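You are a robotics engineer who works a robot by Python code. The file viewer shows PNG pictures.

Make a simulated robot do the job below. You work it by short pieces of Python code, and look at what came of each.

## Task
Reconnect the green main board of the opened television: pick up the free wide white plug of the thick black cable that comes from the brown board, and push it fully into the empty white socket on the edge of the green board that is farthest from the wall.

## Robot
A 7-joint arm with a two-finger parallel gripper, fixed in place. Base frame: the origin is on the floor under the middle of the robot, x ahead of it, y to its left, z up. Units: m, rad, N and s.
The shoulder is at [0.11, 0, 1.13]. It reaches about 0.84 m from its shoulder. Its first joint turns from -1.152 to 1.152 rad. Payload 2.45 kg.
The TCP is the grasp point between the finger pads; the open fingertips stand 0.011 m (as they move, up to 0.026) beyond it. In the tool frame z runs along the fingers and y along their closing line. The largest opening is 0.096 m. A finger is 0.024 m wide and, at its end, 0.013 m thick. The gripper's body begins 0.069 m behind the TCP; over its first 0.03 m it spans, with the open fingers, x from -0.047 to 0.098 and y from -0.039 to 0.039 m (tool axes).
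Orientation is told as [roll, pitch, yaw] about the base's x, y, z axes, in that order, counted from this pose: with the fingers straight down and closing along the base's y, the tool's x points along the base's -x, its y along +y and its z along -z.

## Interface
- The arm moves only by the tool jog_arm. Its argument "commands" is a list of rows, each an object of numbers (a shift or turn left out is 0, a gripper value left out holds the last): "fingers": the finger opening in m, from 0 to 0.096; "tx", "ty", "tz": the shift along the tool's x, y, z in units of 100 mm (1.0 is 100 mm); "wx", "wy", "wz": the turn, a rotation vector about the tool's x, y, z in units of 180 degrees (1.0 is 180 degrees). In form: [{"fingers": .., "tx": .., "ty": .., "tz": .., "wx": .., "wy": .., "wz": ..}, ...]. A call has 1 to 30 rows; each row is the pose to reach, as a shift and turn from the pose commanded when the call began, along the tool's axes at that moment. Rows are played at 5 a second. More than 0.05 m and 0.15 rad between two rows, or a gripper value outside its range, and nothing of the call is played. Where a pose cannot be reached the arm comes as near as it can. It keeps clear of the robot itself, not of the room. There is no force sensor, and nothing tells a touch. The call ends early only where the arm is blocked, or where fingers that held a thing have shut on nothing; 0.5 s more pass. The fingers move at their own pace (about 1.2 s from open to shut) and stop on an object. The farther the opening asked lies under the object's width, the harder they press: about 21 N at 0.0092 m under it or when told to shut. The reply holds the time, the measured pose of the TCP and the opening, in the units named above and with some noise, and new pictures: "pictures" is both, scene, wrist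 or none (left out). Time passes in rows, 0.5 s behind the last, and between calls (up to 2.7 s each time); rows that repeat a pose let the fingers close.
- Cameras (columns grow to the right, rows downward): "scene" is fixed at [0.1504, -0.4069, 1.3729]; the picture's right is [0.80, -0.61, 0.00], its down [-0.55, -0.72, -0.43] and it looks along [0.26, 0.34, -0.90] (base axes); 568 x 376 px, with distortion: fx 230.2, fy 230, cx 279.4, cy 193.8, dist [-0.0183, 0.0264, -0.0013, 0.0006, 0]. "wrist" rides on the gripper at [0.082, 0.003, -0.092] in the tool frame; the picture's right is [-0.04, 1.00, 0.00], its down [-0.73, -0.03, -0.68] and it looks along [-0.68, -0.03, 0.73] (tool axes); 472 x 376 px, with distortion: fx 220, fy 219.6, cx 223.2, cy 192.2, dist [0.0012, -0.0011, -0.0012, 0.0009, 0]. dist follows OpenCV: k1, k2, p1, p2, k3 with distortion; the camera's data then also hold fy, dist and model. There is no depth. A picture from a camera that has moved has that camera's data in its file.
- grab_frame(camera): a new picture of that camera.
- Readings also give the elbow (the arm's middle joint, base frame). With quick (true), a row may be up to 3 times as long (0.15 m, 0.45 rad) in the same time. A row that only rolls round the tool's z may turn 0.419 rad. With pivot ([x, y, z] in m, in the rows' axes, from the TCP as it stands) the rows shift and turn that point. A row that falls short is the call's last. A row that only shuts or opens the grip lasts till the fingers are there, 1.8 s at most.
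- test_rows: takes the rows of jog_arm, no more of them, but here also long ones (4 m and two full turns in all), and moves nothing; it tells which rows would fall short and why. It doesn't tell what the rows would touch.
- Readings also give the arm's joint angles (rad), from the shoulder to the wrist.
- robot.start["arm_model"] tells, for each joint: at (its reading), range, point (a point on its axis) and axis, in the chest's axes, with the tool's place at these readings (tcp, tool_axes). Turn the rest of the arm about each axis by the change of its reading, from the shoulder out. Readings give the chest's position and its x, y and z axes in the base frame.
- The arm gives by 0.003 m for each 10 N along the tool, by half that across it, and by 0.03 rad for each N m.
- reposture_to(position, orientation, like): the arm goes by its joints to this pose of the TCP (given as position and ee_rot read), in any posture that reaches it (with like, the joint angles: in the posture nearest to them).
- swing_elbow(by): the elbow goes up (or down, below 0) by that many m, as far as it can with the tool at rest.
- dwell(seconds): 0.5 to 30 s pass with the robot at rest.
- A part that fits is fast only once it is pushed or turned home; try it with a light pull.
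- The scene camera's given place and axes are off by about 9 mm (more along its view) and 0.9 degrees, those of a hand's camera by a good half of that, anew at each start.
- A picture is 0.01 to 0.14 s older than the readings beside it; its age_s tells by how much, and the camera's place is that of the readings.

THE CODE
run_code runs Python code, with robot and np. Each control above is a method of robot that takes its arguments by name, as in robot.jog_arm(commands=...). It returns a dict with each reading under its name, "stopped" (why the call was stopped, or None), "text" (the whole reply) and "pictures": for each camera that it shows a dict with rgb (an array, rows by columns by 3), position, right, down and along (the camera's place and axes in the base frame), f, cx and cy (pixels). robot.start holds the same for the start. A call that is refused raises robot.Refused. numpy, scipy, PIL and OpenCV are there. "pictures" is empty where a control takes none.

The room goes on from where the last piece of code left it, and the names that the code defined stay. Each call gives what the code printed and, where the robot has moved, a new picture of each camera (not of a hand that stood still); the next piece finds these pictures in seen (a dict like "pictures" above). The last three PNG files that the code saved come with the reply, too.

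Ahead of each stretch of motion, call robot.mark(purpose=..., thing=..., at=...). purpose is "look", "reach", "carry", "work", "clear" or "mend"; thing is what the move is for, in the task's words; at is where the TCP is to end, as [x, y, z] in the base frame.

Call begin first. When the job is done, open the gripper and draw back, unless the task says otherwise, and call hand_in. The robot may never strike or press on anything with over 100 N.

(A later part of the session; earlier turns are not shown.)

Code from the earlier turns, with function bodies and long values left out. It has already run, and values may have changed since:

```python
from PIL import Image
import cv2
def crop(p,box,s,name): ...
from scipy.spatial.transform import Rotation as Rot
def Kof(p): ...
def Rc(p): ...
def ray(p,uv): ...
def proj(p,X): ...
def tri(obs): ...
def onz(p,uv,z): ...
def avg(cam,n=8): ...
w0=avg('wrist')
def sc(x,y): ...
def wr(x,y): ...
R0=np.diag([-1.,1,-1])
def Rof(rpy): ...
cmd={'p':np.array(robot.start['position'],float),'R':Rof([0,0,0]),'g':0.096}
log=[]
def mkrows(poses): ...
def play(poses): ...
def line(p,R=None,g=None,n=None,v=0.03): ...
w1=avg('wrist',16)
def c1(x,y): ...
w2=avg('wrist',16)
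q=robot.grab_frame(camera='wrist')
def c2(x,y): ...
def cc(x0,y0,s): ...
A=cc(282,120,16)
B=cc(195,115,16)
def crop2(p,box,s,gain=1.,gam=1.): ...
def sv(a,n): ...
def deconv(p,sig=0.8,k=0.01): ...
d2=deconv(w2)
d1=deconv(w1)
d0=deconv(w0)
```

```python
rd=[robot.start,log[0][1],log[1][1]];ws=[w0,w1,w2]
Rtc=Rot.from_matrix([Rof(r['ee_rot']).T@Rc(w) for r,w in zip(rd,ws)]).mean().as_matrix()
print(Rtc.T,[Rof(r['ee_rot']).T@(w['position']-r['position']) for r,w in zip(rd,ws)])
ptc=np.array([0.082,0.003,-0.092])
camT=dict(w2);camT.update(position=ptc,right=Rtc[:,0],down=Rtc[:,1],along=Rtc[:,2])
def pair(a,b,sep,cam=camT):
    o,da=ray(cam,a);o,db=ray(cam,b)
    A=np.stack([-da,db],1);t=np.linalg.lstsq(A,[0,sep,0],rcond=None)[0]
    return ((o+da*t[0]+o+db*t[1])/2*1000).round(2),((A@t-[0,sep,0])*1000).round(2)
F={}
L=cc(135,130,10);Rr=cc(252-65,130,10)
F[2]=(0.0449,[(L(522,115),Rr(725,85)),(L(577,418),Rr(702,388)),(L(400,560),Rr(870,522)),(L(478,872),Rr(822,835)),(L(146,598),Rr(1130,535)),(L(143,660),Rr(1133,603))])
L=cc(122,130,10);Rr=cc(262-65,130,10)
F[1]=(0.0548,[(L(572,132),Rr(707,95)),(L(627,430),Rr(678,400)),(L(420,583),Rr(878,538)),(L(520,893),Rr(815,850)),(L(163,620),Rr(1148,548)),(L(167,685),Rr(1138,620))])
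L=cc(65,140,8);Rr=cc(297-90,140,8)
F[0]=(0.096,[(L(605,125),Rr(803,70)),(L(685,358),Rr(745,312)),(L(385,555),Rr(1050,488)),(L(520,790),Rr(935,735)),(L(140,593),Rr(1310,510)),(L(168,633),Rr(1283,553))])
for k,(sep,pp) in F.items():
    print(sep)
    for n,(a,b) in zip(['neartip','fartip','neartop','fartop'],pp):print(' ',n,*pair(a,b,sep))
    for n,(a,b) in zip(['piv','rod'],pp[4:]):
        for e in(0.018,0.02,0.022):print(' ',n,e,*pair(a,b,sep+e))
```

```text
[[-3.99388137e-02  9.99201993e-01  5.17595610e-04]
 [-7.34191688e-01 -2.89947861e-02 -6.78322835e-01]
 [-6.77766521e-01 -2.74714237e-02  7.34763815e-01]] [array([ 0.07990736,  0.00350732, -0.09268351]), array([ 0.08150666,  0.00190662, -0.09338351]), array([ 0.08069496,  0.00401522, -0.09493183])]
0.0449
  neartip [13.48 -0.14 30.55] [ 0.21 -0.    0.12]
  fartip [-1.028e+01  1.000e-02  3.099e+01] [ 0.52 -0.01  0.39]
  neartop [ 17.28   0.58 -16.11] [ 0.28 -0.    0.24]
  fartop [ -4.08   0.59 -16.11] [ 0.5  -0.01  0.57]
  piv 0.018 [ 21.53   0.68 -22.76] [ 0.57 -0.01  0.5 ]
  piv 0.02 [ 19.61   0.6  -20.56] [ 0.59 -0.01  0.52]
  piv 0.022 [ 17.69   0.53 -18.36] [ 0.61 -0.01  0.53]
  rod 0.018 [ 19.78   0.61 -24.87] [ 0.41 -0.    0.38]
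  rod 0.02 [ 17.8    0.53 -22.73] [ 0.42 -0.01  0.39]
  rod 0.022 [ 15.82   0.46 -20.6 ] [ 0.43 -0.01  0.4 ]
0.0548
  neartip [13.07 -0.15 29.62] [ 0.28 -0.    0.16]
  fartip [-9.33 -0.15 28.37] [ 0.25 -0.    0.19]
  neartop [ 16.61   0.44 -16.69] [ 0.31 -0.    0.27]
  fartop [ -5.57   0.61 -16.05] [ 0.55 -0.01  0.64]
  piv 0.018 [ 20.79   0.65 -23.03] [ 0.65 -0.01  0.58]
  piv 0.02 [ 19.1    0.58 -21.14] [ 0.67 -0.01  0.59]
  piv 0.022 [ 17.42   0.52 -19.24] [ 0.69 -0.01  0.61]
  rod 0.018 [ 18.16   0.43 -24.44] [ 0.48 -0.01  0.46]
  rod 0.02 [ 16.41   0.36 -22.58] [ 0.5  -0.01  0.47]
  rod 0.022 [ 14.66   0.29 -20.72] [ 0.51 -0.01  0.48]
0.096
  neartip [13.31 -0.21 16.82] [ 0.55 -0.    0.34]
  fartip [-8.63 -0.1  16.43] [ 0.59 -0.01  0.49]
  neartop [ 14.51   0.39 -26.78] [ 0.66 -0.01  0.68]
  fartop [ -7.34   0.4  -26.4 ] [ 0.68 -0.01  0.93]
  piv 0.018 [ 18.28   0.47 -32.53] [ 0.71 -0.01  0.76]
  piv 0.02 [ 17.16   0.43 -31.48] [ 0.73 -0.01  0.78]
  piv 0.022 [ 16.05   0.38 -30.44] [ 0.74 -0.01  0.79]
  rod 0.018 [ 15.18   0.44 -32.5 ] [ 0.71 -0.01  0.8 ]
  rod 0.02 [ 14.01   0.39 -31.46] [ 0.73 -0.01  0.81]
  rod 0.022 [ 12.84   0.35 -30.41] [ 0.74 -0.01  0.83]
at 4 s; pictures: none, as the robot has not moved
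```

```python
from scipy.optimize import least_squares
from scipy import ndimage as ndi
def gray(p):
    if 'g' not in p:p['g']=p['f32']@np.array([.35,.45,.2],np.float32)
    return p['g']
def samp(p,uv,sig=0):
    key=('sp',round(sig,1))
    if key not in p:p[key]=ndi.spline_filter(ndi.gaussian_filter(gray(p),round(sig,1)) if round(sig,1)>0 else gray(p),3)
    return ndi.map_coordinates(p[key],[uv[:,1],uv[:,0]],order=3,prefilter=False,mode='nearest')
def rays(p,uv):
    n=cv2.undistortPoints(np.array(uv,float)[:,None],Kof(p),np.array(p['dist']))[:,0]
    return np.c_[n,np.ones(len(n))]@Rc(p).T
def fproj(p,X):
    Xc=(np.atleast_2d(X)-p['position'])@Rc(p);x=Xc[:,0]/Xc[:,2];y=Xc[:,1]/Xc[:,2];k1,k2,p1,p2,_=p['dist'];r2=x*x+y*y;f=1+k1*r2+k2*r2*r2
    return np.c_[p['f']*(x*f+2*p1*x*y+p2*(r2+2*x*x))+p['cx'],p['fy']*(y*f+p1*(r2+2*y*y)+2*p2*x*y)+p['cy']]
def gmask(polys):
    m=np.ones((376,472),np.uint8);m[268:]=0
    for q in polys:cv2.fillPoly(m,[np.array(q,np.int32)],0)
    m[:2]=0;m[:,:2]=0;m[:,-2:]=0
    return cv2.erode(m,np.ones((13,13),np.uint8))
w0['m']=gmask([[(118,158),(141,152),(153,185),(130,240),(160,290),(110,290),(62,215),(92,200)],[(300,180),(306,146),(332,146),(360,190),(394,200),(385,235),(340,290),(300,290),(325,235)]])
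w1['m']=gmask([[(157,144),(180,140),(187,175),(166,225),(172,290),(132,290),(133,210),(120,195),(143,180)],[(264,170),(267,137),(290,137),(305,175),(330,185),(318,215),(318,290),(280,290),(284,218)]])
w2['m']=gmask([[(165,143),(188,139),(195,173),(176,225),(176,290),(138,290),(141,210),(133,192),(155,178)],[(255,170),(259,135),(283,135),(295,175),(318,183),(310,215),(314,290),(270,290),(272,218)]])
def match(pa,pb,uv,zs=np.arange(0.684,0.716,0.002),h=5):
    g=np.mgrid[-h:h+1,-h:h+1].reshape(2,-1).T[:,::-1]+np.array(uv,float)
    D=rays(pa,g);o=pa['position'];c=len(g)//2
    def warp(z):return fproj(pb,o+D*((z-o[2])/D[:,2])[:,None])
    u=warp(0.698);ui=u[c].round().astype(int)
    if not(0<=ui[0]<472 and 0<=ui[1]<376) or not pb['m'][ui[1],ui[0]]:return None
    s=np.sqrt(abs(np.linalg.det(np.stack([u[c+1]-u[c],u[c+2*h+1]-u[c]]))))
    sa=0.9*np.sqrt(max(0,1/s**2-1));sb=0.9*np.sqrt(max(0,s**2-1))
    def nz(a):a=a-a.mean();return a/(np.linalg.norm(a)+1e-6)
    A=nz(samp(pa,g,sa))
    sc_=[A@nz(samp(pb,warp(z),sb)) for z in zs];u=warp(zs[int(np.argmax(sc_))])
    res=least_squares(lambda d:nz(samp(pb,u+d,sb))-A,[0.,0.],diff_step=None,method='lm')
    ncc=1-res.cost
    ev=np.linalg.eigvalsh(res.jac.T@res.jac)
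    if ncc<0.95 or np.abs(res.x).max()>3.5 or ev[0]/ev[1]<0.12:return None
    return u[c]+res.x,ncc
def tracks(views,refs):
    T=[]
    for i in refs:
        pa=views[i];m=pa['m']&(cv2.dilate((gray(pa)>228).astype(np.uint8),np.ones((9,9),np.uint8))==0)
        cs=cv2.goodFeaturesToTrack(gray(pa),350,0.004,6,mask=m.astype(np.uint8),blockSize=5)[:,0]
        for uv in cs:
            t={i:np.array(uv,float)}
            for j,pb in enumerate(views):
                if j!=i:
                    r_=match(pa,pb,uv)
                    if r_:t[j]=r_[0]
            if len(t)>1:T.append(t)
    return T
from scipy.sparse import lil_matrix
def setpose(p,dp,dr,dc=np.zeros(3)):
    q=dict(p);R=Rot.from_rotvec(dr).as_matrix()@Rot.from_matrix(Rc(p)).as_matrix()@Rot.from_rotvec(dc).as_matrix()
    q.update(position=p['position']+dp,right=R[:,0],down=R[:,1],along=R[:,2]);return q
def BA(views,T,sp=0.0006,sr=0.0015):
    n=len(views)
    ob=[(np.array([k for k,t in enumerate(T) if j in t],int),np.array([t[j] for t in T if j in t])) for j in range(n)]
    def mk(x):return [setpose(views[j],x[6*j:6*j+3]*sp,x[6*j+3:6*j+6]*sr,x[-3:]*0.006) for j in range(n)]
    def pts(V):
        X=None
        for it in range(2):
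            A=np.zeros((len(T),3,3));b=np.zeros((len(T),3))
            for v,(k,uv) in zip(V,ob):
                d=rays(v,uv);d/=np.linalg.norm(d,axis=1)[:,None];M=np.eye(3)-d[:,:,None]*d[:,None]
                if X is not None:M=M/np.sum((X[k]-v['position'])**2,1)[:,None,None]
                A[k]+=M;b[k]+=M@v['position']
            X=np.linalg.solve(A,b[...,None])[...,0]
        return X
    def f(x):
        V=mk(x);X=pts(V)
        e=np.concatenate([(fproj(v,X[k])-uv).ravel() for v,(k,uv) in zip(V,ob)])/0.1
        e=np.sign(e)*np.sqrt(np.log1p(e*e))
        return np.r_[e,x]
    s=least_squares(f,np.zeros(6*n+3),diff_step=None,x_scale=1.0,max_nfev=80)
    V=mk(s.x);X=pts(V)
    err=np.zeros(len(T))
    for j,(v,(k,uv)) in enumerate(zip(V,ob)):
        e=np.linalg.norm(fproj(v,X[k])-uv,axis=1);err[k]=np.maximum(err[k],e)
        print(j,len(k),'med',np.median(e).round(3),'dp',(s.x[6*j:6*j+3]*sp*1000).round(2),'dr',(s.x[6*j+3:6*j+6]*sr*1000).round(2))
    print('dc',s.x[-3:]*6)
    return V,X,err,s.x[-3:]*0.006
T=tracks([w0,w1,w2],[1,2]);print(len(T),sum(len(t)==3 for t in T))
V,X,err,dc=BA([w0,w1,w2],T)
def showz(V,X,err,j,name,box=(0,0,472,270),s=3):
    im=crop2(V[j],box,s).copy()
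    for x,e in zip(X,err):
        if e<0.3:
            u=(fproj(V[j],x)[0]+.5-box[:2])*s;cv2.circle(im,tuple(u.astype(int)),2,(255,0,0),-1);cv2.putText(im,'%.1f'%(x[2]*1000-690),tuple(u.astype(int)),0,.38,(255,255,0),1)
    sv(im,name)
showz(V,X,err,1,'a.png')
```

```text
272 84
0 146 med 0.256 dp [-0.11 -0.03  0.26] dr [-0.14 -0.3   0.88]
1 257 med 0.07 dp [0.58 0.96 0.1 ] dr [-0.25  0.56  0.59]
2 225 med 0.061 dp [-0.46 -0.93 -0.36] dr [ 0.99 -0.43 -1.44]
dc [-2.19880188  7.42433877  6.32618046]
at 4 s; pictures: a.png
```

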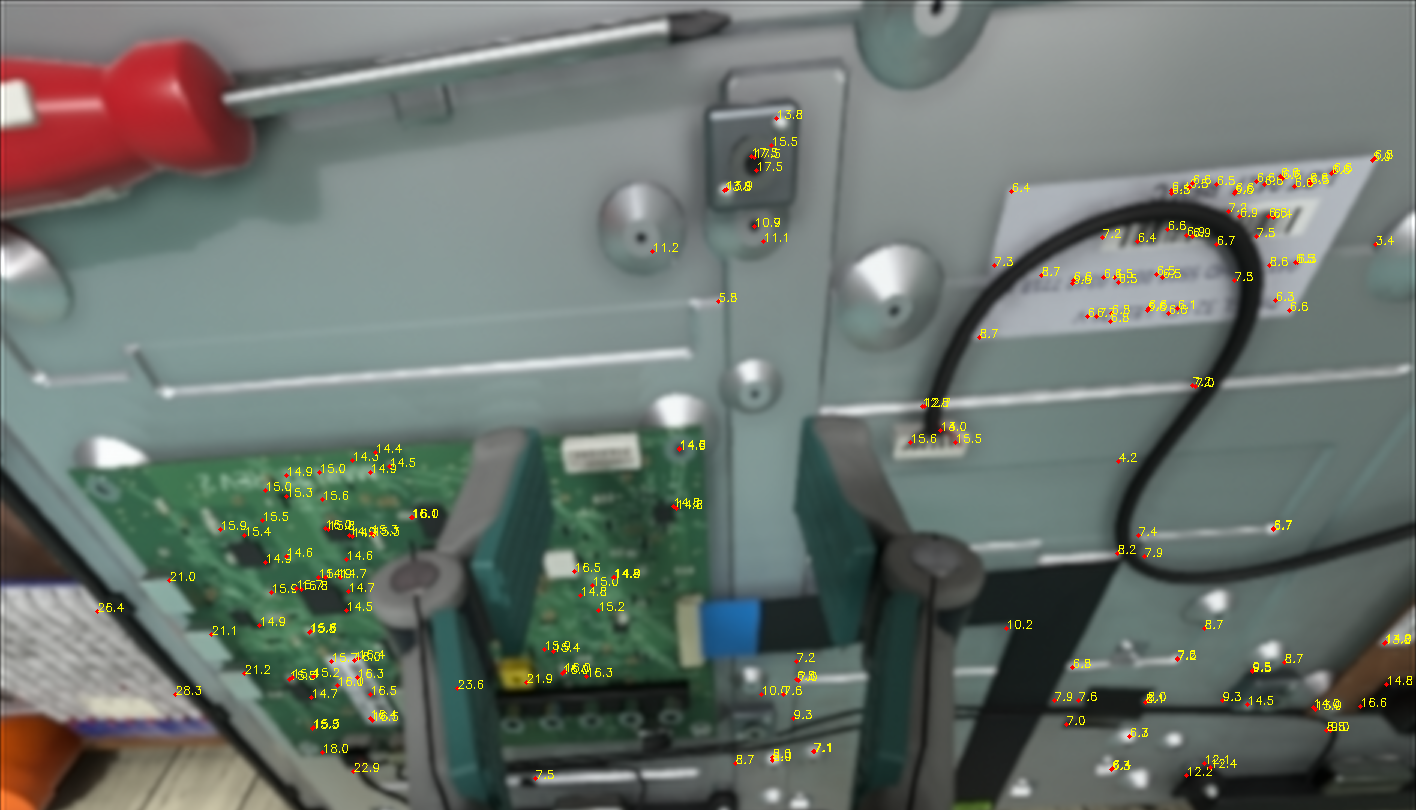

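```python
np.set_printoptions(precision=4,suppress=True,linewidth=160)
A=cc(282,120,16);B=cc(195,115,16)
for n,a,b in [('farL',(252,532),(255,550)),('farR',(630,520),(675,530)),('nearR',(665,385),(672,392)),('nearL',(275,405),(245,410)),('botR',(590,325),(640,325)),('botL',(250,340),(272,342))]:
    print(n,tri([(V[1],A(*a)),(V[2],B(*b))]))
A=cc(178,132,16);B=cc(75,127,16)
for n,a,b in [('farL',(168,415),(225,432)),('farR',(575,388),(665,400)),('nearR',(560,245),(592,250)),('nearL',(142,265),(140,280)),('botR',(552,195),(618,192)),('botL',(160,217),(190,217))]:
    print(n,tri([(V[1],A(*a)),(V[2],B(*b))]))
print('rib',onz(V[1],cc(0,0,3)(822,413),.696),onz(V[1],cc(0,0,3)(1405,370),.696))
print('pcb',onz(V[1],cc(0,0,3)(70,468),.7045),onz(V[1],cc(0,0,3)(702,426),.7045))
d2=deconv(w2,.9,.005);d1=deconv(w1,.9,.005)
sv(np.vstack([np.hstack([crop2(d1,(181,137,221,165),18),crop2(d2,(80,133,120,161),18)]),np.hstack([crop2(d1,(290,132,330,160),18),crop2(d2,(204,128,244,156),18)])]),'a.png')
Rtc2=Rtc@Rot.from_rotvec(dc).as_matrix();camT.update(right=Rtc2[:,0],down=Rtc2[:,1],along=Rtc2[:,2])
for k,(sep,pp) in F.items():
    print(sep)
    for n,(a,b) in zip(['neartip','fartip','neartop','fartop'],pp):print(' ',n,*pair(a,b,sep,camT))
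```

```text
farL (array([ 0.5042, -0.0596,  0.7064]), [array([ 0.  , -0.02]), array([-0.  ,  0.02])])
farR (array([ 0.5045, -0.039 ,  0.7059]), [array([ 0.03, -0.23]), array([-0.02,  0.25])])
nearR (array([ 0.4968, -0.0391,  0.7056]), [array([-0.03,  0.16]), array([ 0.01, -0.18])])
nearL (array([ 0.497 , -0.0595,  0.7055]), [array([-0.01,  0.06]), array([ 0.  , -0.07])])
botR (array([ 0.4975, -0.0403,  0.6977]), [array([-0.01,  0.07]), array([ 0.01, -0.08])])
botL (array([ 0.4979, -0.0586,  0.6972]), [array([-0.01,  0.09]), array([ 0. , -0.1])])
farL (array([ 0.5025, -0.1545,  0.7096]), [array([ 0.  , -0.15]), array([0.01, 0.17])])
farR (array([ 0.5016, -0.1324,  0.7098]), [array([ 0.01, -0.22]), array([0.01, 0.25])])
nearR (array([ 0.493 , -0.1325,  0.71  ]), [array([-0.  ,  0.11]), array([-0.01, -0.12])])
nearL (array([ 0.4937, -0.1545,  0.7095]), [array([-0.  ,  0.33]), array([-0.03, -0.37])])
botR (array([ 0.4929, -0.1331,  0.7049]), [array([ 0.  , -0.01]), array([0.  , 0.01])])
botL (array([ 0.4933, -0.154 ,  0.7049]), [array([-0.  ,  0.02]), array([-0.  , -0.02])])
rib [ 0.494  -0.0795  0.696 ] [0.4881 0.0821 0.696 ]
pcb [ 0.4978 -0.3007  0.7045] [ 0.4919 -0.1149  0.7045]
0.0449
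  neartip [13.15  1.1  30.42] [ 0.04 -0.    0.02]
  fartip [-10.62   1.26  30.8 ] [ 0.32 -0.    0.24]
  neartop [ 17.07   1.38 -16.24] [ 0.08 -0.    0.07]
  fartop [ -4.29   1.38 -16.3 ] [ 0.29 -0.    0.33]
0.0548
  neartip [12.74  1.09 29.49] [ 0.07 -0.    0.04]
  fartip [-9.65  1.09 28.17] [ 0. -0.  0.]
  neartop [ 16.41   1.24 -16.83] [ 0.06 -0.    0.05]
  fartop [ -5.79   1.42 -16.25] [ 0.3  -0.    0.35]
0.096
  neartip [13.01  1.02 16.69] [ 0.15 -0.    0.1 ]
  fartip [-8.93  1.1  16.24] [ 0.16 -0.    0.13]
  neartop [ 14.32   1.21 -26.92] [ 0.21 -0.    0.22]
  fartop [ -7.53   1.19 -26.6 ] [ 0.25 -0.    0.34]
at 4 s; pictures: a.png
```

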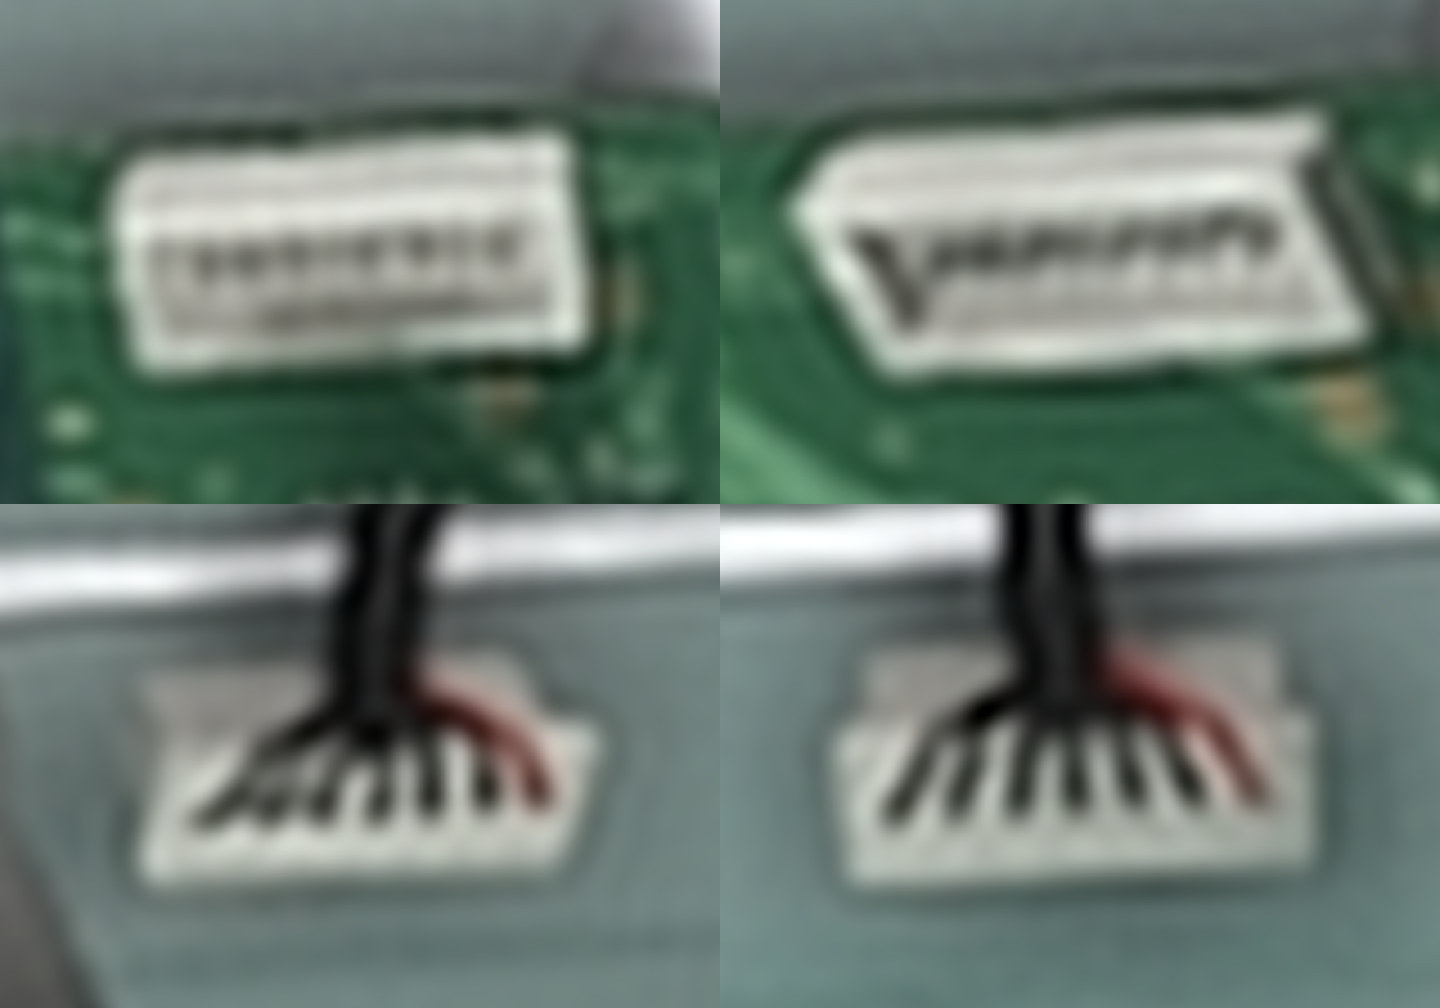

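```python
def toolof(v):
    R=Rc(v)@Rtc2.T;return v['position']-R@ptc,R
def rpy(R):return Rot.from_matrix(R@R0.T).as_euler('xyz')
for v in V:
    p,R=toolof(v);print(p,rpy(R))
p2,_=toolof(V[2])
goal=np.array([0.5045,-0.0504,0.7352])
tgt=cmd['p']+goal-p2;print(tgt)
robot.mark(purpose='reach',thing='free wide white plug',at=[float(a) for a in tgt])
r=play(line(tgt,g=0.030,n=5))
w3=avg('wrist',16)
print({k:v for k,v in w3.items() if k in('position','right','down','along')})
sv(crop2(deconv(w3),(160,110,290,230),9,1.2),'a.png')
```

```text
[ 0.3413 -0.3634  0.9647] [-0.0002 -0.0018 -0.001 ]
[ 0.4787 -0.1242  0.7778] [-0.0018  0.0002  0.0002]
[ 0.4942 -0.0502  0.7642] [-0.0024  0.0004  0.0008]
[ 0.5023 -0.0512  0.733 ]
time: 5.6
position: [0.504, -0.0504, 0.7321]
ee_rot: [-0.003, 0.001, 0.0]
opening: 0.0296
joint angles: [0.047, 1.159, -0.096, 1.77, 0.375, 0.232, -0.45]
elbow: [0.4141, -0.0155, 1.2347]
joints allow a turn about the tool's z of: [4.189, -3.84]
chest position: [0.1114, -0.0006, 1.1298]
chest axes: [[1.0, 0.0, 0.0], [0.0, 1.0, 0.0], [0.0, 0.0, 1.0]]
stopped None cmd [ 0.5023 -0.0512  0.733 ]
{'position': array([ 0.4225, -0.0475,  0.8264]), 'right': array([ 0.0393,  0.9992, -0.0021]), 'down': array([ 0.7356, -0.0275,  0.6767]), 'along': array([ 0.6762, -0.0281, -0.7362])}
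at 6 s; pictures: scene, wrist, a.png
```

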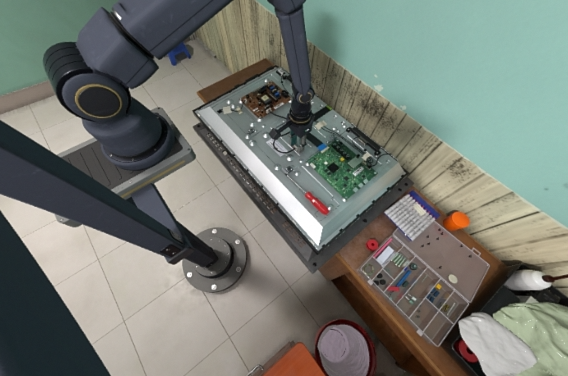

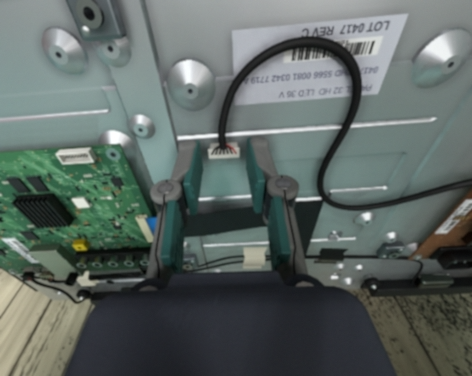

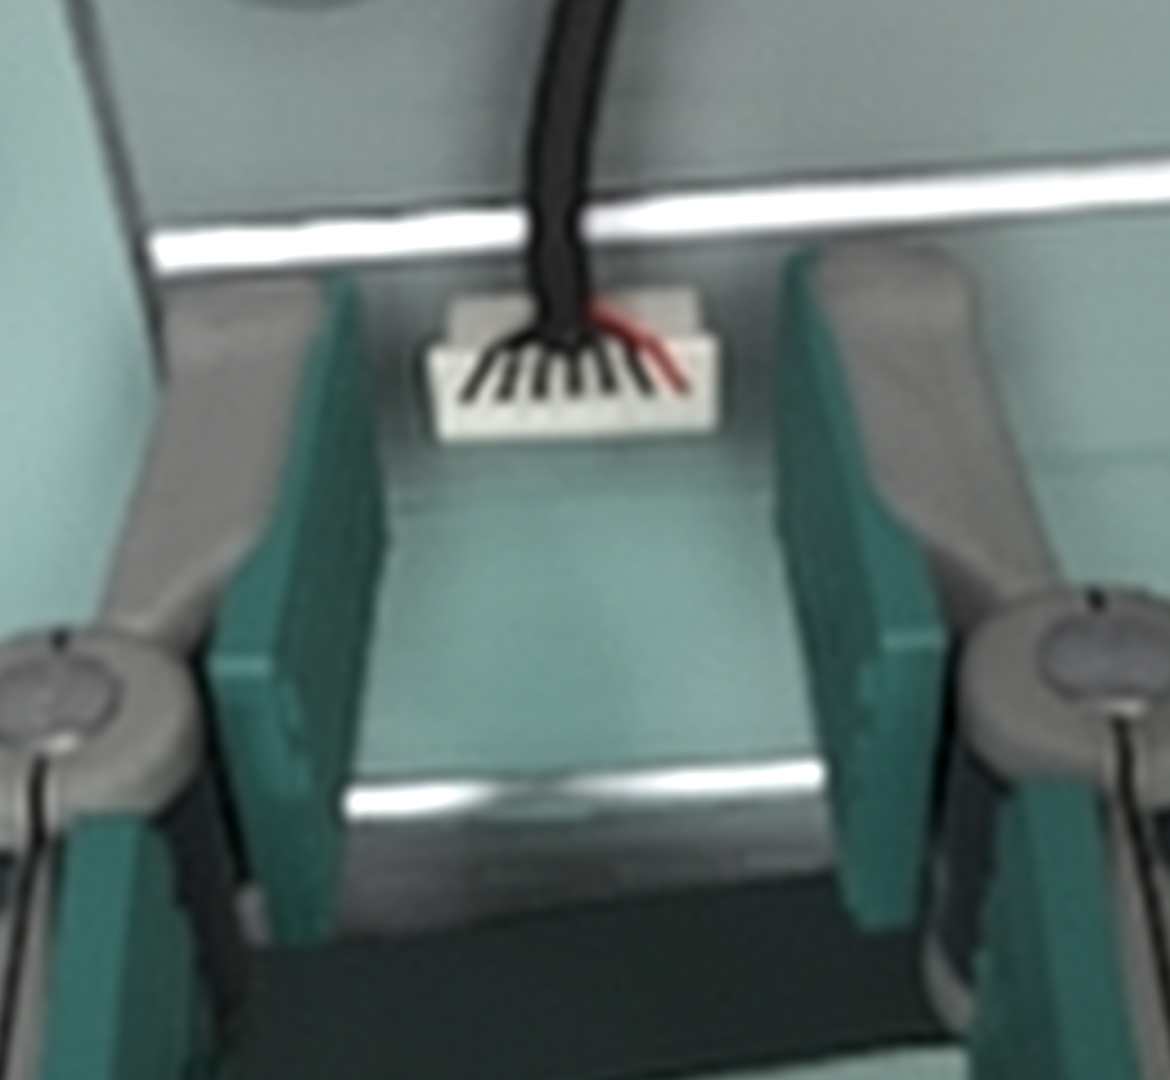

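```python
w3['m']=gmask([[(176,141),(200,138),(205,172),(186,225),(184,290),(142,290),(156,212),(148,192),(168,178)],[(244,170),(246,135),(270,135),(280,175),(302,183),(296,215),(310,290),(268,290),(264,218)]])
T=tracks([w0,w1,w2,w3],[1,2,3]);print(len(T))
V,X,err,dc=BA([w0,w1,w2,w3],T)
Rtc2=Rtc@Rot.from_rotvec(dc).as_matrix();camT.update(right=Rtc2[:,0],down=Rtc2[:,1],along=Rtc2[:,2])
for v in V:
    p,R=toolof(v);print(p,rpy(R))
showz(V,X,err,3,'a.png')
A=cc(282,120,16);B=cc(195,115,16);C=cc(160,110,9)
p3,R3=toolof(V[3])
for n,a,b,c in [('farL',(252,532),(255,550),(437,444)),('farR',(630,520),(675,530),(719,434)),('nearR',(665,385),(672,392),(720,335)),('nearL',(275,405),(245,410),(427,346)),('botR',(590,325),(640,325),(697,288)),('botL',(250,340),(272,342),(450,297))]:
    x,e=tri([(V[1],A(*a)),(V[2],B(*b)),(V[3],C(*c))]);print(n,x,R3.T@(x-p3)*1000,e)
for n,a,b in [('neartip',(357,278),(785,255)),('fartip',(390,545),(774,525)),('neartop',(272,665),(885,640))]:print(n,*pair(C(*a),C(*b),0.0298,camT))
for k,(sep,pp) in F.items():
    for n,(a,b) in zip(['neartip','fartip'],pp):print(sep,n,*pair(a,b,sep,camT))
```

```text
622
0 233 med 0.348 dp [-0.11 -0.03  0.3 ] dr [-0.14 -0.43  0.95]
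1 382 med 0.096 dp [ 0.46  0.91 -0.12] dr [-0.09  0.85  0.57]
2 530 med 0.073 dp [-0.57 -0.98 -0.61] dr [ 1.12  0.15 -1.5 ]
3 498 med 0.074 dp [0.21 0.11 0.43] dr [-0.34 -0.68  0.02]
dc [-1.4396  7.0295  5.4669]
[ 0.3414 -0.3634  0.9648] [-0.0002 -0.0019 -0.0009]
[ 0.4785 -0.1242  0.7775] [-0.0016  0.0005  0.0002]
[ 0.494  -0.0502  0.7639] [-0.0023  0.0009  0.0008]
[ 0.5046 -0.0505  0.7347] [-0.0018  0.0015  0.0007]
farL [ 0.504  -0.0597  0.706 ] [ 0.561  -9.151  28.7648] [array([0.  , 0.01]), array([0.04, 0.03]), array([-0.05, -0.05])]
farR [ 0.5042 -0.0391  0.7056] [ 0.3199 11.4137 29.1204] [array([ 0.04, -0.17]), array([-0.02,  0.3 ]), array([-0.01, -0.13])]
nearR [ 0.4965 -0.0392  0.705 ] [ 8.0324 11.3707 29.6843] [array([-0.03,  0.12]), array([ 0.1 , -0.25]), array([-0.1 ,  0.15])]
nearL [ 0.4965 -0.0597  0.7052] [ 8.0081 -9.1543 29.5665] [array([-0.01, -0.05]), array([-0.06, -0.21]), array([0.1 , 0.32])]
botR [ 0.4973 -0.0404  0.6971] [ 7.2623 10.1892 37.6009] [array([-0.01,  0.02]), array([ 0.08, -0.14]), array([-0.09,  0.14])]
botL [ 0.4977 -0.0587  0.6965] [ 6.8716 -8.081  38.212 ] [array([-0.02, -0.01]), array([ 0.11, -0.22]), array([-0.11,  0.28])]
neartip [12.85  1.11 31.67] [ 0.35 -0.01  0.2 ]
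fartip [-10.34   1.05  31.64] [ 0.36 -0.01  0.27]
neartop [ 19.95   1.38 -18.4 ] [ 0.12 -0.    0.1 ]
0.0449 neartip [13.25  1.02 30.47] [ 0.07 -0.    0.04]
0.0449 fartip [-10.52   1.19  30.87] [ 0.35 -0.    0.26]
0.0548 neartip [12.84  1.01 29.54] [ 0.1  -0.    0.06]
0.0548 fartip [-9.56  1.02 28.24] [ 0.04 -0.    0.03]
0.096 neartip [13.1   0.94 16.74] [ 0.22 -0.    0.14]
0.096 fartip [-8.84  1.04 16.31] [ 0.22 -0.    0.18]
at 6 s; pictures: a.png
```

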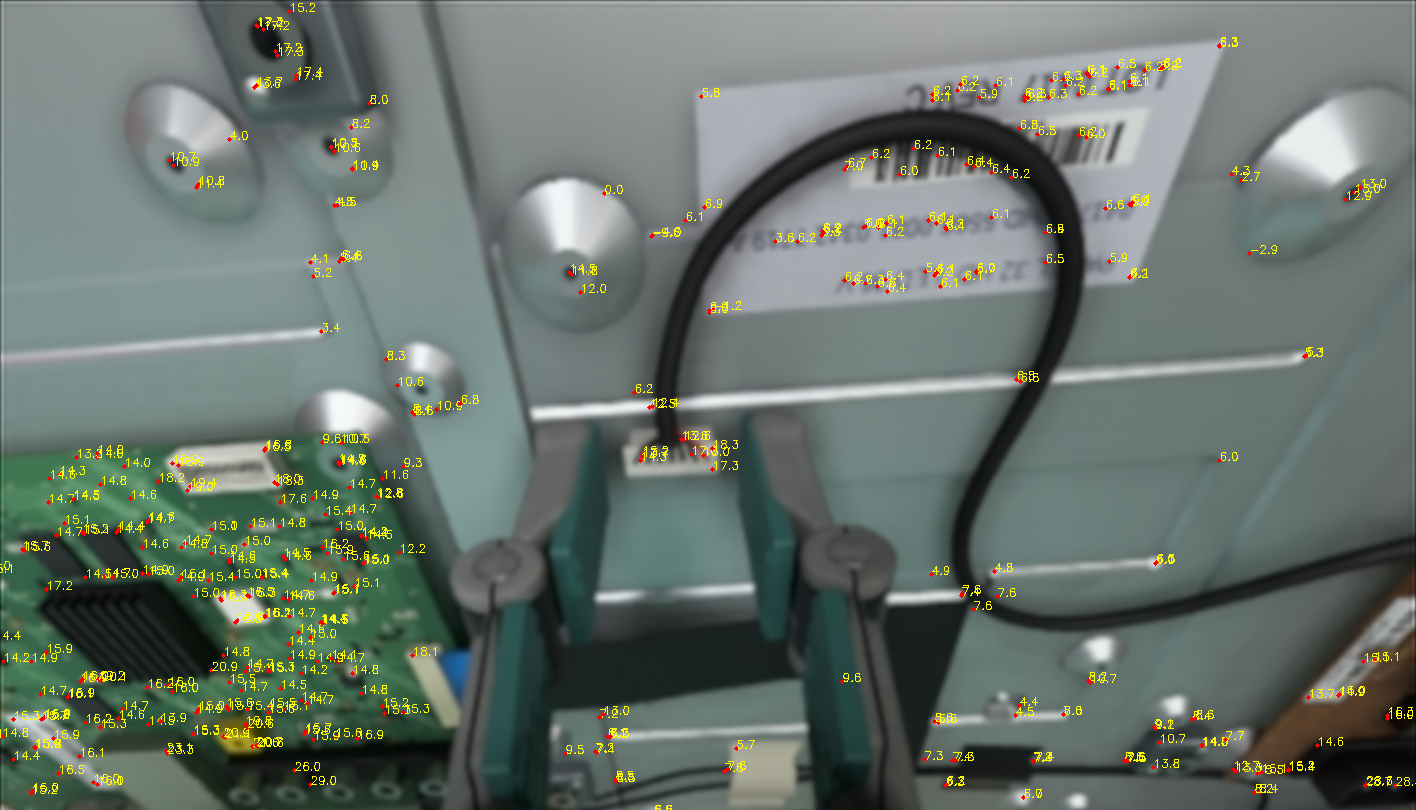

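```python
tgt=cmd['p']+[0,0,-0.0007]
robot.mark(purpose='reach',thing='free wide white plug',at=[float(a) for a in tgt])
r=play([(tgt,cmd['R'],0.009)]*4)
w4=avg('wrist',16)
print({k:v for k,v in w4.items() if k in('position','right','down','along')})
sv(crop2(deconv(w4),(160,110,290,230),9,1.2),'a.png')
```

```text
time: 7.4
position: [0.503, -0.0507, 0.7334]
ee_rot: [-0.003, 0.001, 0.0]
opening: 0.0202
joint angles: [0.047, 1.161, -0.094, 1.768, 0.375, 0.23, -0.45]
elbow: [0.4159, -0.0168, 1.2349]
joints allow a turn about the tool's z of: [4.189, -3.84]
chest position: [0.1114, -0.0006, 1.1298]
chest axes: [[1.0, 0.0, 0.0], [0.0, 1.0, 0.0], [0.0, 0.0, 1.0]]
stopped None cmd [ 0.5023 -0.0512  0.7323]
{'position': array([ 0.4226, -0.0475,  0.8252]), 'right': array([ 0.0399,  0.9992, -0.0019]), 'down': array([ 0.7348, -0.028 ,  0.6777]), 'along': array([ 0.6771, -0.0285, -0.7353])}
at 7 s; pictures: scene, wrist, a.png
```

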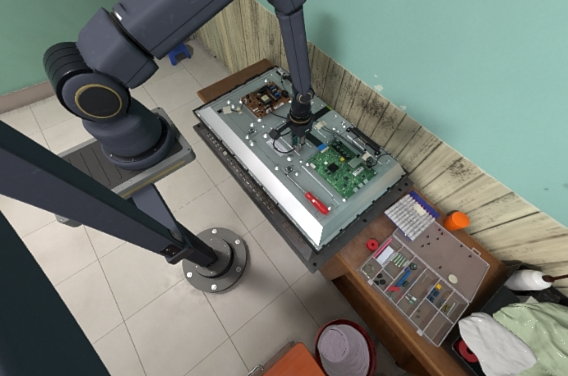

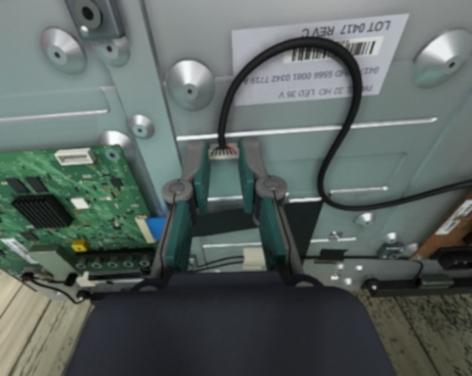

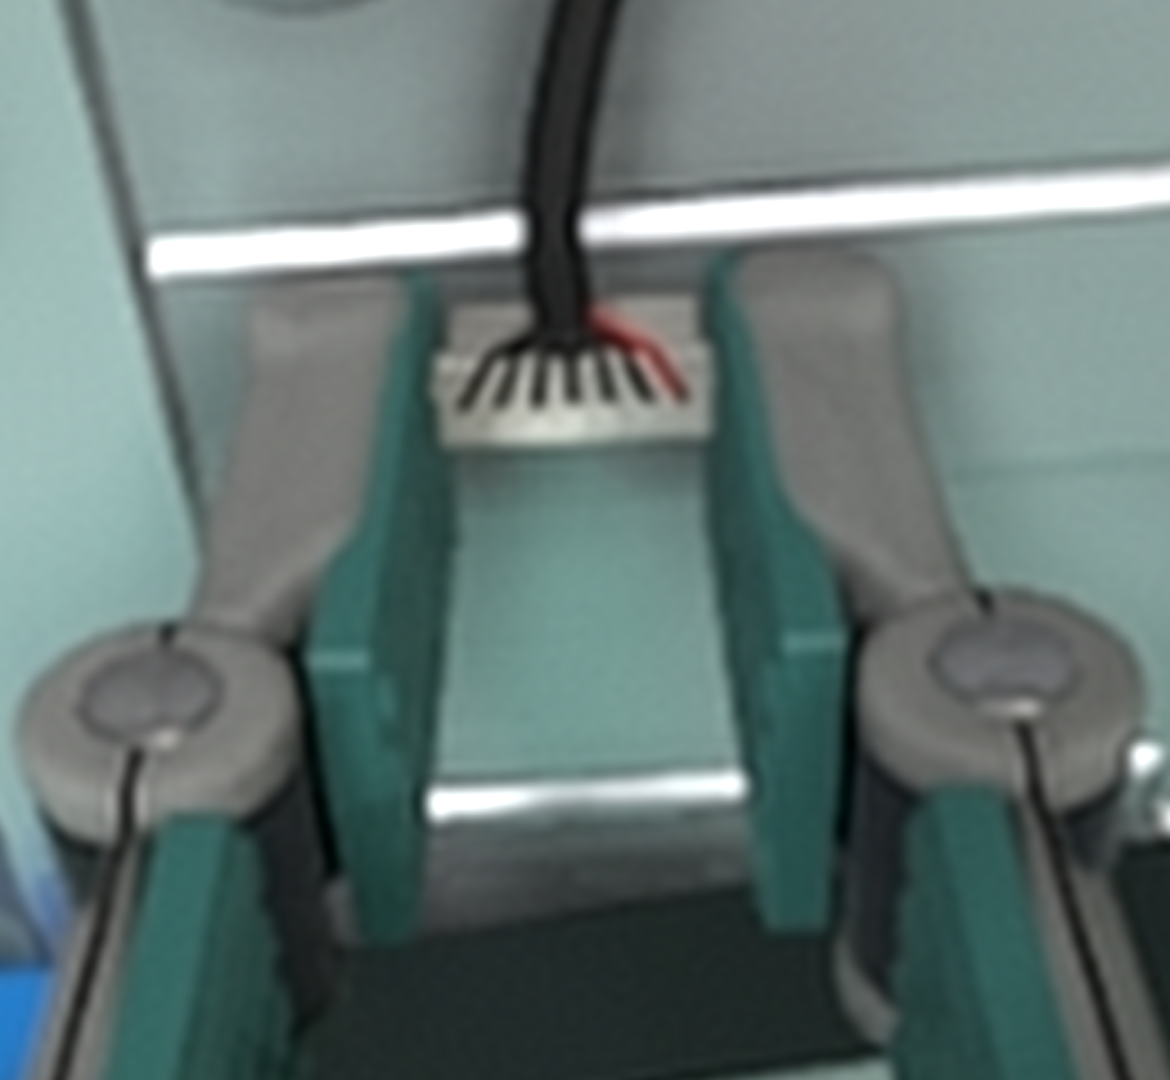

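```python
gm_closed=gmask([[(184,139),(262,135),(290,183),(288,215),(310,290),(146,290),(163,212),(158,192)]])
w4['m']=gm_closed
def locate(w,refs=None,verbose=True):
    q=setpose(w,np.zeros(3),np.zeros(3),dc)
    for it in range(2):
        P=[];U=[]
        for t,x,e in zip(T,X,err):
            if e>0.35 or len([j for j in t if j>0])<2:continue
            j=min([j for j in t if j>0],key=lambda j:np.linalg.norm(V[j]['position']-q['position']))
            m=match(V[j],q,t[j],zs=[x[2]])
            if m:P.append(x);U.append(m[0])
        P=np.array(P);U=np.array(U)
        s=least_squares(lambda x:(fproj(setpose(q,x[:3]*1e-3,x[3:]*1e-3),P)-U).ravel(),np.zeros(6),loss='cauchy',f_scale=0.1)
        q=setpose(q,s.x[:3]*1e-3,s.x[3:]*1e-3)
    p,R=toolof(q)
    if verbose:print('n',len(P),'med',np.median(np.abs(s.fun)).round(3),'tool',p*1000,rpy(R),'minus cmd',(p-cmd['p'])*1000)
    return q
v4=locate(w4)
def render_ids(v,box,boxes,c,R,ss=5):
    x0,y0,x1,y1=box
    key=('rays',box,ss,tuple(v['position']))
    if key not in v:
        u,w=np.meshgrid(x0-.5+(np.arange((x1-x0)*ss)+.5)/ss,y0-.5+(np.arange((y1-y0)*ss)+.5)/ss)
        rs=np.random.RandomState(0);u=u+(rs.rand(*u.shape)-.5)/ss;w=w+(rs.rand(*u.shape)-.5)/ss
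        v[key]=rays(v,np.c_[u.ravel(),w.ravel()])
    D=v[key]@R;o=R.T@(v['position']-c)*1000
    best=np.full(len(D),np.inf);ids=np.zeros(len(D),int)
    for lo,hi,fid in boxes:
        t1=(np.array(lo)-o)/D;t2=(np.array(hi)-o)/D
        tn=np.minimum(t1,t2);tf=np.maximum(t1,t2).min(1);ax=tn.argmax(1);tn=tn.max(1)
        h=(tn<tf)&(tn<best-1e-6);best[h]=tn[h];ids[h]=np.array(fid)[ax[h]]
    return ids.reshape((y1-y0)*ss,(x1-x0)*ss)
def fitimg(v,box,ids,nid,sig,wt=None,ss=5):
    x0,y0,x1,y1=box
    Bs=[cv2.resize(cv2.GaussianBlur((ids==k).astype(np.float32),(0,0),sig*ss),(x1-x0,y1-y0),interpolation=cv2.INTER_AREA).ravel() for k in range(nid)]
    yy,xx=np.mgrid[-1:1:(y1-y0)*1j,-1:1:(x1-x0)*1j]
    Bs+= [Bs[0]*xx.ravel(),Bs[0]*yy.ravel()]
    Bm=np.array(Bs,float).T;I=v['f32'][y0:y1,x0:x1].reshape(-1,3).astype(float)
    w=np.ones(len(I)) if wt is None else wt.ravel()
    Bw=Bm*w[:,None]
    co=np.linalg.solve(Bw.T@Bw+0.01*np.eye(Bm.shape[1]),Bw.T@((I-128)*w[:,None]))
    P=Bm@co+128
    return ((P-I)*w[:,None]).ravel(),P.reshape(y1-y0,x1-x0,3)
def bbox(v,c,hw,m=3):
    u=fproj(v,np.array([c+np.array([a,b,d])*hw for a in(-1,1) for b in(-1,1) for d in(-1,0)]))
    return tuple(int(a) for a in np.r_[np.floor(u.min(0))-m,np.ceil(u.max(0))+m+1])
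def sockmodel(x):
    cx,cy,cz,yaw,D,W,H,t,ty,sig,pe=x
    bx=[((-D/2,-W/2,-H),(-D/2+t,W/2,0),(2,3,1)),((-D/2+.01,W/2-ty,-H),(D/2,W/2,0),(2,3,1)),((-D/2+.01,-W/2,-H),(D/2,-W/2+ty,0),(2,4,1)),((D/2-t,-W/2+.01,-H),(D/2,W/2-.01,0),(5,3,1)),((-D/2+.1,-W/2+.1,-H),(D/2-.1,W/2-.1,-H+.5),(6,6,6)),((-.3,-8,-H),(.3,8,-1.5),(7,7,7)),((-60,-60,-H-.1),(-D/2-pe,60,-H),(8,8,8))]
    return bx,np.array([cx,cy,cz])/1000,Rot.from_euler('z',yaw,degrees=True).as_matrix(),sig
def gn(f,x0,st,its=12,fs=8):
    x=np.array(x0,float)
    for it in range(its):
        r0=f(x);J=np.stack([(f(x+np.eye(len(x))[i]*st[i])-f(x-np.eye(len(x))[i]*st[i]))/2 for i in range(len(x))],1)
        w=1/(1+(r0/fs)**2);H=J.T@(J*w[:,None]);d=-np.linalg.solve(H+np.eye(len(x))*1e-5*np.trace(H)/len(x),J.T@(w*r0));x+=np.clip(d,-4,4)*st
    return x,np.sqrt(np.mean(f(x)**2))
def fitsock(views,x0):
    bxs=[bbox(v,np.array(x0[:3])/1000,np.array([.0044,.011,.005]),2) for v in views]
    def f(x,img=False):
        bx,c,R,sig=sockmodel(x);o=[fitimg(v,b,render_ids(v,b,bx,c,R),9,sig) for v,b in zip(views,bxs)]
        return [a[1] for a in o] if img else np.concatenate([a[0] for a in o])
    x,e=gn(f,x0,np.array([.1,.1,.1,.3,.1,.1,.1,.1,.1,.05,.1]))
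    ims=f(x,True)
    out=[np.vstack([cv2.resize(np.clip(a,0,255).astype(np.uint8),(480,260),interpolation=cv2.INTER_CUBIC) for a in(v['f32'][b[1]:b[3],b[0]:b[2]],im)]) for v,b,im in zip(views,bxs,ims)]
    sv(np.hstack(out),'a.png');print(x,e);return x
xs=fitsock(V[1:4],[497.6,-143.5,709.6,1.9,8.8,22,5,1.3,1.3,0.9,1.])
```

```text
n 355 med 0.059 tool [504.6236 -50.3793 733.9091] [-0.0018  0.001   0.0007] minus cmd [2.3329 0.8315 1.6263]
[ 497.4327 -143.7774  709.3284    1.9613    8.0383   21.2741    5.1549    1.1213    1.19      0.8916    1.7435] 8.426201868594582
at 7 s; pictures: a.png
```

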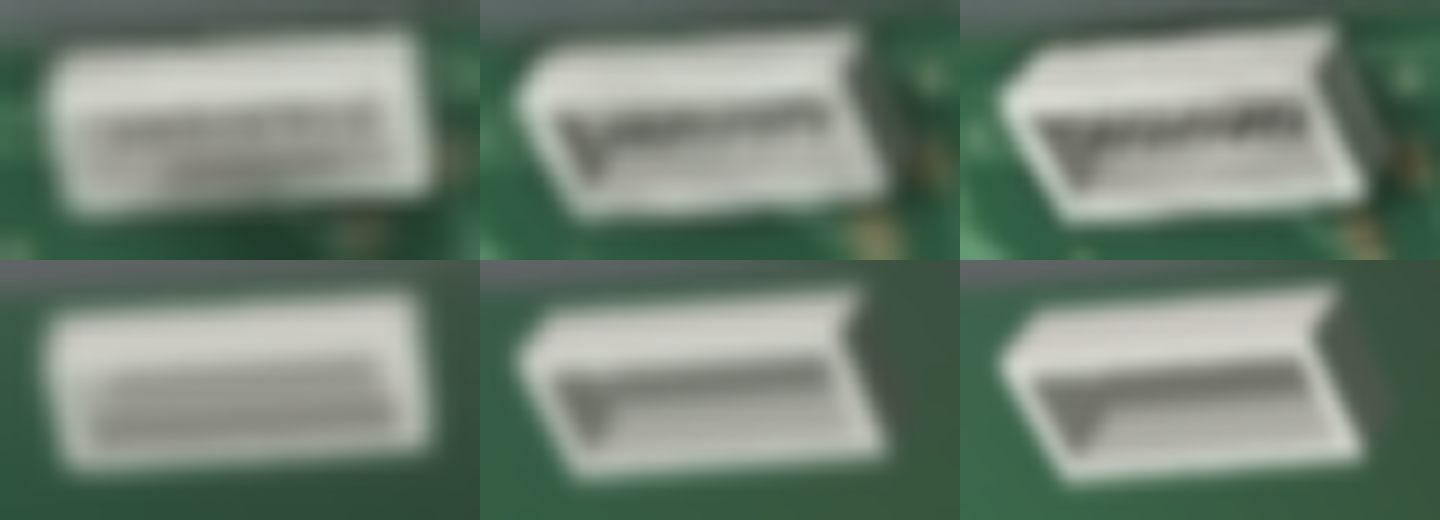

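```python
def plugmodel(x):
    cx,cy,cz,yaw,D,W,H,d,w,sig=x[:10];pit=x[10] if len(x)>10 else 0;Tf=1.0
    bx=[((-D/2,-W/2,-Tf),(D/2,W/2,0),(1,3,1)),((-d/2,-w/2,-H),(d/2,w/2,-Tf),(2,3,2))]
    return bx,np.array([cx,cy,cz])/1000,Rot.from_euler('yz',[pit,yaw],degrees=True).as_matrix(),sig
def wiremask(v,b,c):
    pts=[c+np.array(a)/1000 for a in[(1.8,-8.6,0),(1.8,8.6,0),(-1,8.6,0),(-5.5,6.3,0),(-8,3.8,0),(-15,3.5,0),(-15,-3.8,0),(-7,-3.8,0),(-5.5,-6.3,0),(-1,-8.6,0)]]
    m=np.ones(((b[3]-b[1])*8,(b[2]-b[0])*8),np.float32)
    cv2.fillPoly(m,[((fproj(v,np.array(pts))+.5-b[:2])*8).astype(np.int32)],0)
    return (cv2.resize(m,(b[2]-b[0],b[3]-b[1]),interpolation=cv2.INTER_AREA)>.8).astype(float)
def fitplug(views,x0):
    c0=np.array(x0[:3])/1000
    bxs=[bbox(v,c0,np.array([.0036,.0102,.007]),2) for v in views];ms=[wiremask(v,b,c0) for v,b in zip(views,bxs)]
    def f(x,img=False):
        bx,c,R,sig=plugmodel(x);o=[fitimg(v,b,render_ids(v,b,bx,c,R),4,sig,m) for v,b,m in zip(views,bxs,ms)]
        return [a[1] for a in o] if img else np.concatenate([a[0] for a in o])
    x,e=gn(f,x0,np.array([.1,.1,.1,.3,.1,.1,.1,.1,.1,.05]))
    ims=f(x,True)
    out=[np.vstack([cv2.resize(np.clip(a,0,255).astype(np.uint8),(480,260),interpolation=cv2.INTER_CUBIC) for a in(v['f32'][b[1]:b[3],b[0]:b[2]],im*(.6+.4*m[...,None]))]) for v,b,im,m in zip(views,bxs,ims,ms)]
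    sv(np.hstack(out),'a.png');print(x,e);return x
xp=fitplug(V[1:4],[500.3,-49.4,705.6,0,7.4,20.3,9.3,5.5,18.2,0.9])
p4,R4=toolof(v4)
plugT=R4.T@(xp[:3]/1000-p4);print(plugT*1000)
def shift(pa,pb,box):
    x0,y0,x1,y1=box;g=np.mgrid[y0:y1,x0:x1].reshape(2,-1).T[:,::-1].astype(float)
    def nz(a):a=a-a.mean();return a/np.linalg.norm(a)
    A=nz(samp(pa,g));s=least_squares(lambda d:nz(samp(pb,g+d))-A,[0.,0.],method='lm');return s.x,1-s.cost
print(shift(w3,w4,(211,151,236,159)),fproj(v4,xp[:3]/1000)-fproj(V[3],xp[:3]/1000))
```

```text
[500.5076 -49.5857 705.3947   1.3285   6.9737  19.734   11.4493   2.7409  18.5236   0.7915] 8.00232944235577
[ 4.0872  0.8491 28.5169]
(array([-0.0861,  0.6897]), np.float64(0.824388677938551)) [[-0.1935  0.615 ]]
at 7 s; pictures: a.png
```

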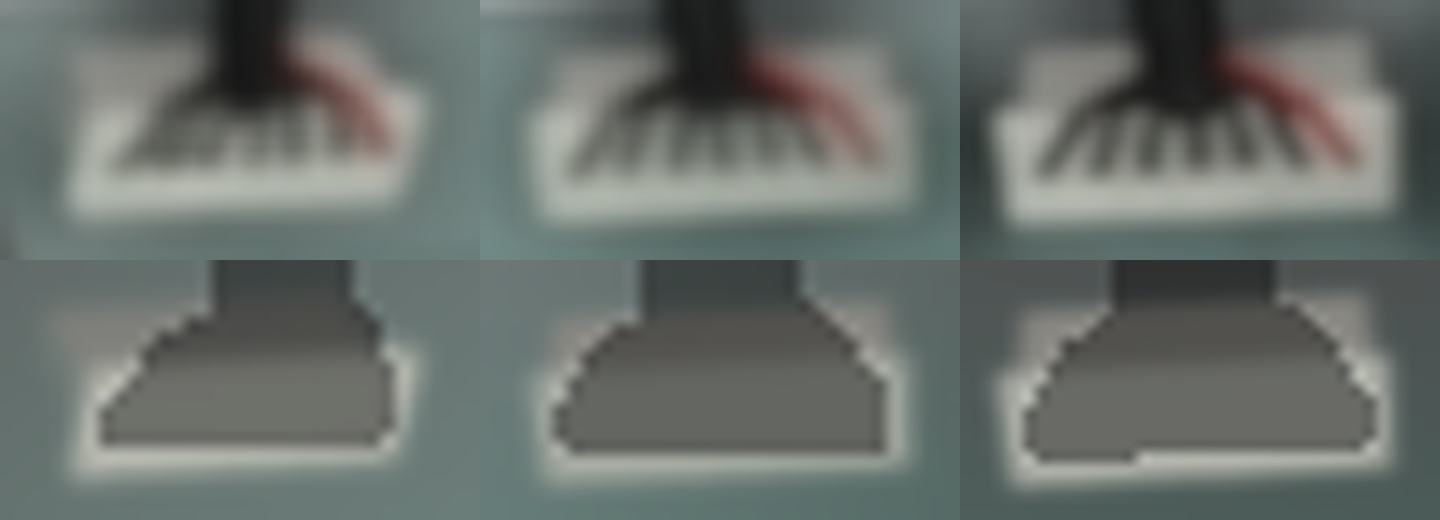

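```python
def edge_x(v,xs_,ys,z,sign=-1):
    out=[]
    for y in ys:
        P=np.c_[xs_,np.full(len(xs_),y),np.full(len(xs_),z)]/1000
        g=np.gradient(samp(v,fproj(v,P),0.5))*sign;out.append(xs_[np.argmax(g)])
    a=np.polyfit(ys-ys.mean(),out,1);return round(-np.degrees(a[0]),2),round(a[1],2)
ys=np.linspace(-57.5,-41.5,17)
for v in V[1:]+[v4]:
    print('far',edge_x(v,np.arange(502.5,506,.01),ys,705.4),'bottom',edge_x(v,np.arange(496,500,.01),np.array([-57.3,-56.8,-56.3,-42.3,-41.8,-41.5]),696.1,1),'sock far',edge_x(v,np.arange(500.5,504,.01),np.linspace(-152,-135.5,17),709.33),'near',edge_x(v,np.arange(491.5,495,.01),np.linspace(-152,-135.5,17),704.3,1))
cab=np.array([onz(V[2],u,z) for u,z in[((222,137),.706),((223,117),.704),((233,87),.70),((255,65),.699),((290,54),.699),((320,64),.699),((331,90),.699),((326,120),.699),((310,150),.699),((306,173),.699),((320,190),.699),((345,193),.699),((400,180),.70),((452,167),.708)]])
print(cab,np.linalg.norm(np.diff(cab,axis=0),axis=1).sum(),np.linalg.norm(cab[-1]-[.492,-.1438,.714]))
```

```text
far (np.float64(0.17), np.float64(504.0)) bottom (np.float64(0.13), np.float64(497.71)) sock far (np.float64(2.1), np.float64(501.91)) near (np.float64(2.08), np.float64(493.34))
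far (np.float64(1.04), np.float64(503.95)) bottom (np.float64(-0.42), np.float64(497.98)) sock far (np.float64(2.19), np.float64(501.73)) near (np.float64(1.81), np.float64(493.32))
far (np.float64(0.14), np.float64(503.96)) bottom (np.float64(0.27), np.float64(497.87)) sock far (np.float64(2.0), np.float64(501.69)) near (np.float64(2.32), np.float64(493.25))
far (np.float64(0.53), np.float64(504.07)) bottom (np.float64(0.59), np.float64(498.06)) sock far (np.float64(2.39), np.float64(501.66)) near (np.float64(2.74), np.float64(493.29))
[[ 0.494  -0.0502  0.706 ]
 [ 0.4794 -0.0489  0.704 ]
 [ 0.4607 -0.0415  0.7   ]
 [ 0.4484 -0.0274  0.699 ]
 [ 0.4433 -0.0063  0.699 ]
 [ 0.4495  0.0136  0.699 ]
 [ 0.4657  0.0252  0.699 ]
 [ 0.4871  0.0277  0.699 ]
 [ 0.5128  0.0218  0.699 ]
 [ 0.5369  0.0237  0.699 ]
 [ 0.5584  0.0417  0.699 ]
 [ 0.5636  0.0673  0.699 ]
 [ 0.5483  0.1118  0.7   ]
 [ 0.5289  0.1401  0.708 ]] 0.32506351472159073 0.28633727384288443
at 7 s; pictures: none, as the robot has not moved
```

```python
plugT=R4.T@(np.array([.5004,-.04945,.7054])-p4);print(plugT*1000)
SC=np.array([.49747,-.14375,.70933])
off=p4-cmd['p'];dR=R4@cmd['R'].T
Rn=Rof([0,0,np.radians(1.75)])
tgt=SC+[0,0,.0093+.003]-dR@Rn@plugT-off;print(tgt)
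a=cmd['p'].copy();c1_=a+[0,0,.04];c2_=tgt+[0,0,.024]
poses=[];n=12
for i in range(1,n+1):
    s=i/n;s=s*s*(3-2*s)
    poses.append(((1-s)**3*a+3*(1-s)**2*s*c1_+3*(1-s)*s*s*c2_+s**3*tgt,Rof([0,0,np.radians(1.75)*s]),None))
robot.mark(purpose='carry',thing='wide white plug',at=[float(a) for a in tgt])
r=play(poses)
w5=avg('wrist',16);w5['m']=gm_closed
sv(crop2(deconv(w5),(160,100,290,220),9,1.1),'a.png')
v5=locate(w5);p5,R5=toolof(v5);print('plug-sock',(p5+R5@plugT-SC)*1000,shift(w4,w5,(211,151,236,162)))
```

```text
[ 4.1947  0.9849 28.5115]
[ 0.4994 -0.1454  0.7485]
time: 10.2
position: [0.5009, -0.1451, 0.7495]
ee_rot: [0.001, -0.001, 0.031]
opening: 0.0202
joint angles: [0.284, 1.134, -0.089, 1.714, 0.271, 0.307, -0.614]
elbow: [0.4015, -0.0878, 1.2447]
joints allow a turn about the tool's z of: [4.363, -3.491]
chest position: [0.1114, -0.0006, 1.1298]
chest axes: [[1.0, 0.0, 0.0], [0.0, 1.0, 0.0], [0.0, 0.0, 1.0]]
stopped None cmd [ 0.4994 -0.1454  0.7485]
n 110 med 0.104 tool [ 502.5658 -145.0894  750.403 ] [0.0011 0.001  0.032 ] minus cmd [3.1771 0.2929 1.8905]
plug-sock [ 0.843  -0.4599 12.5667] (array([-0.0343, -0.2893]), np.float64(0.8941029544413583))
at 10 s; pictures: scene, wrist, a.png
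```

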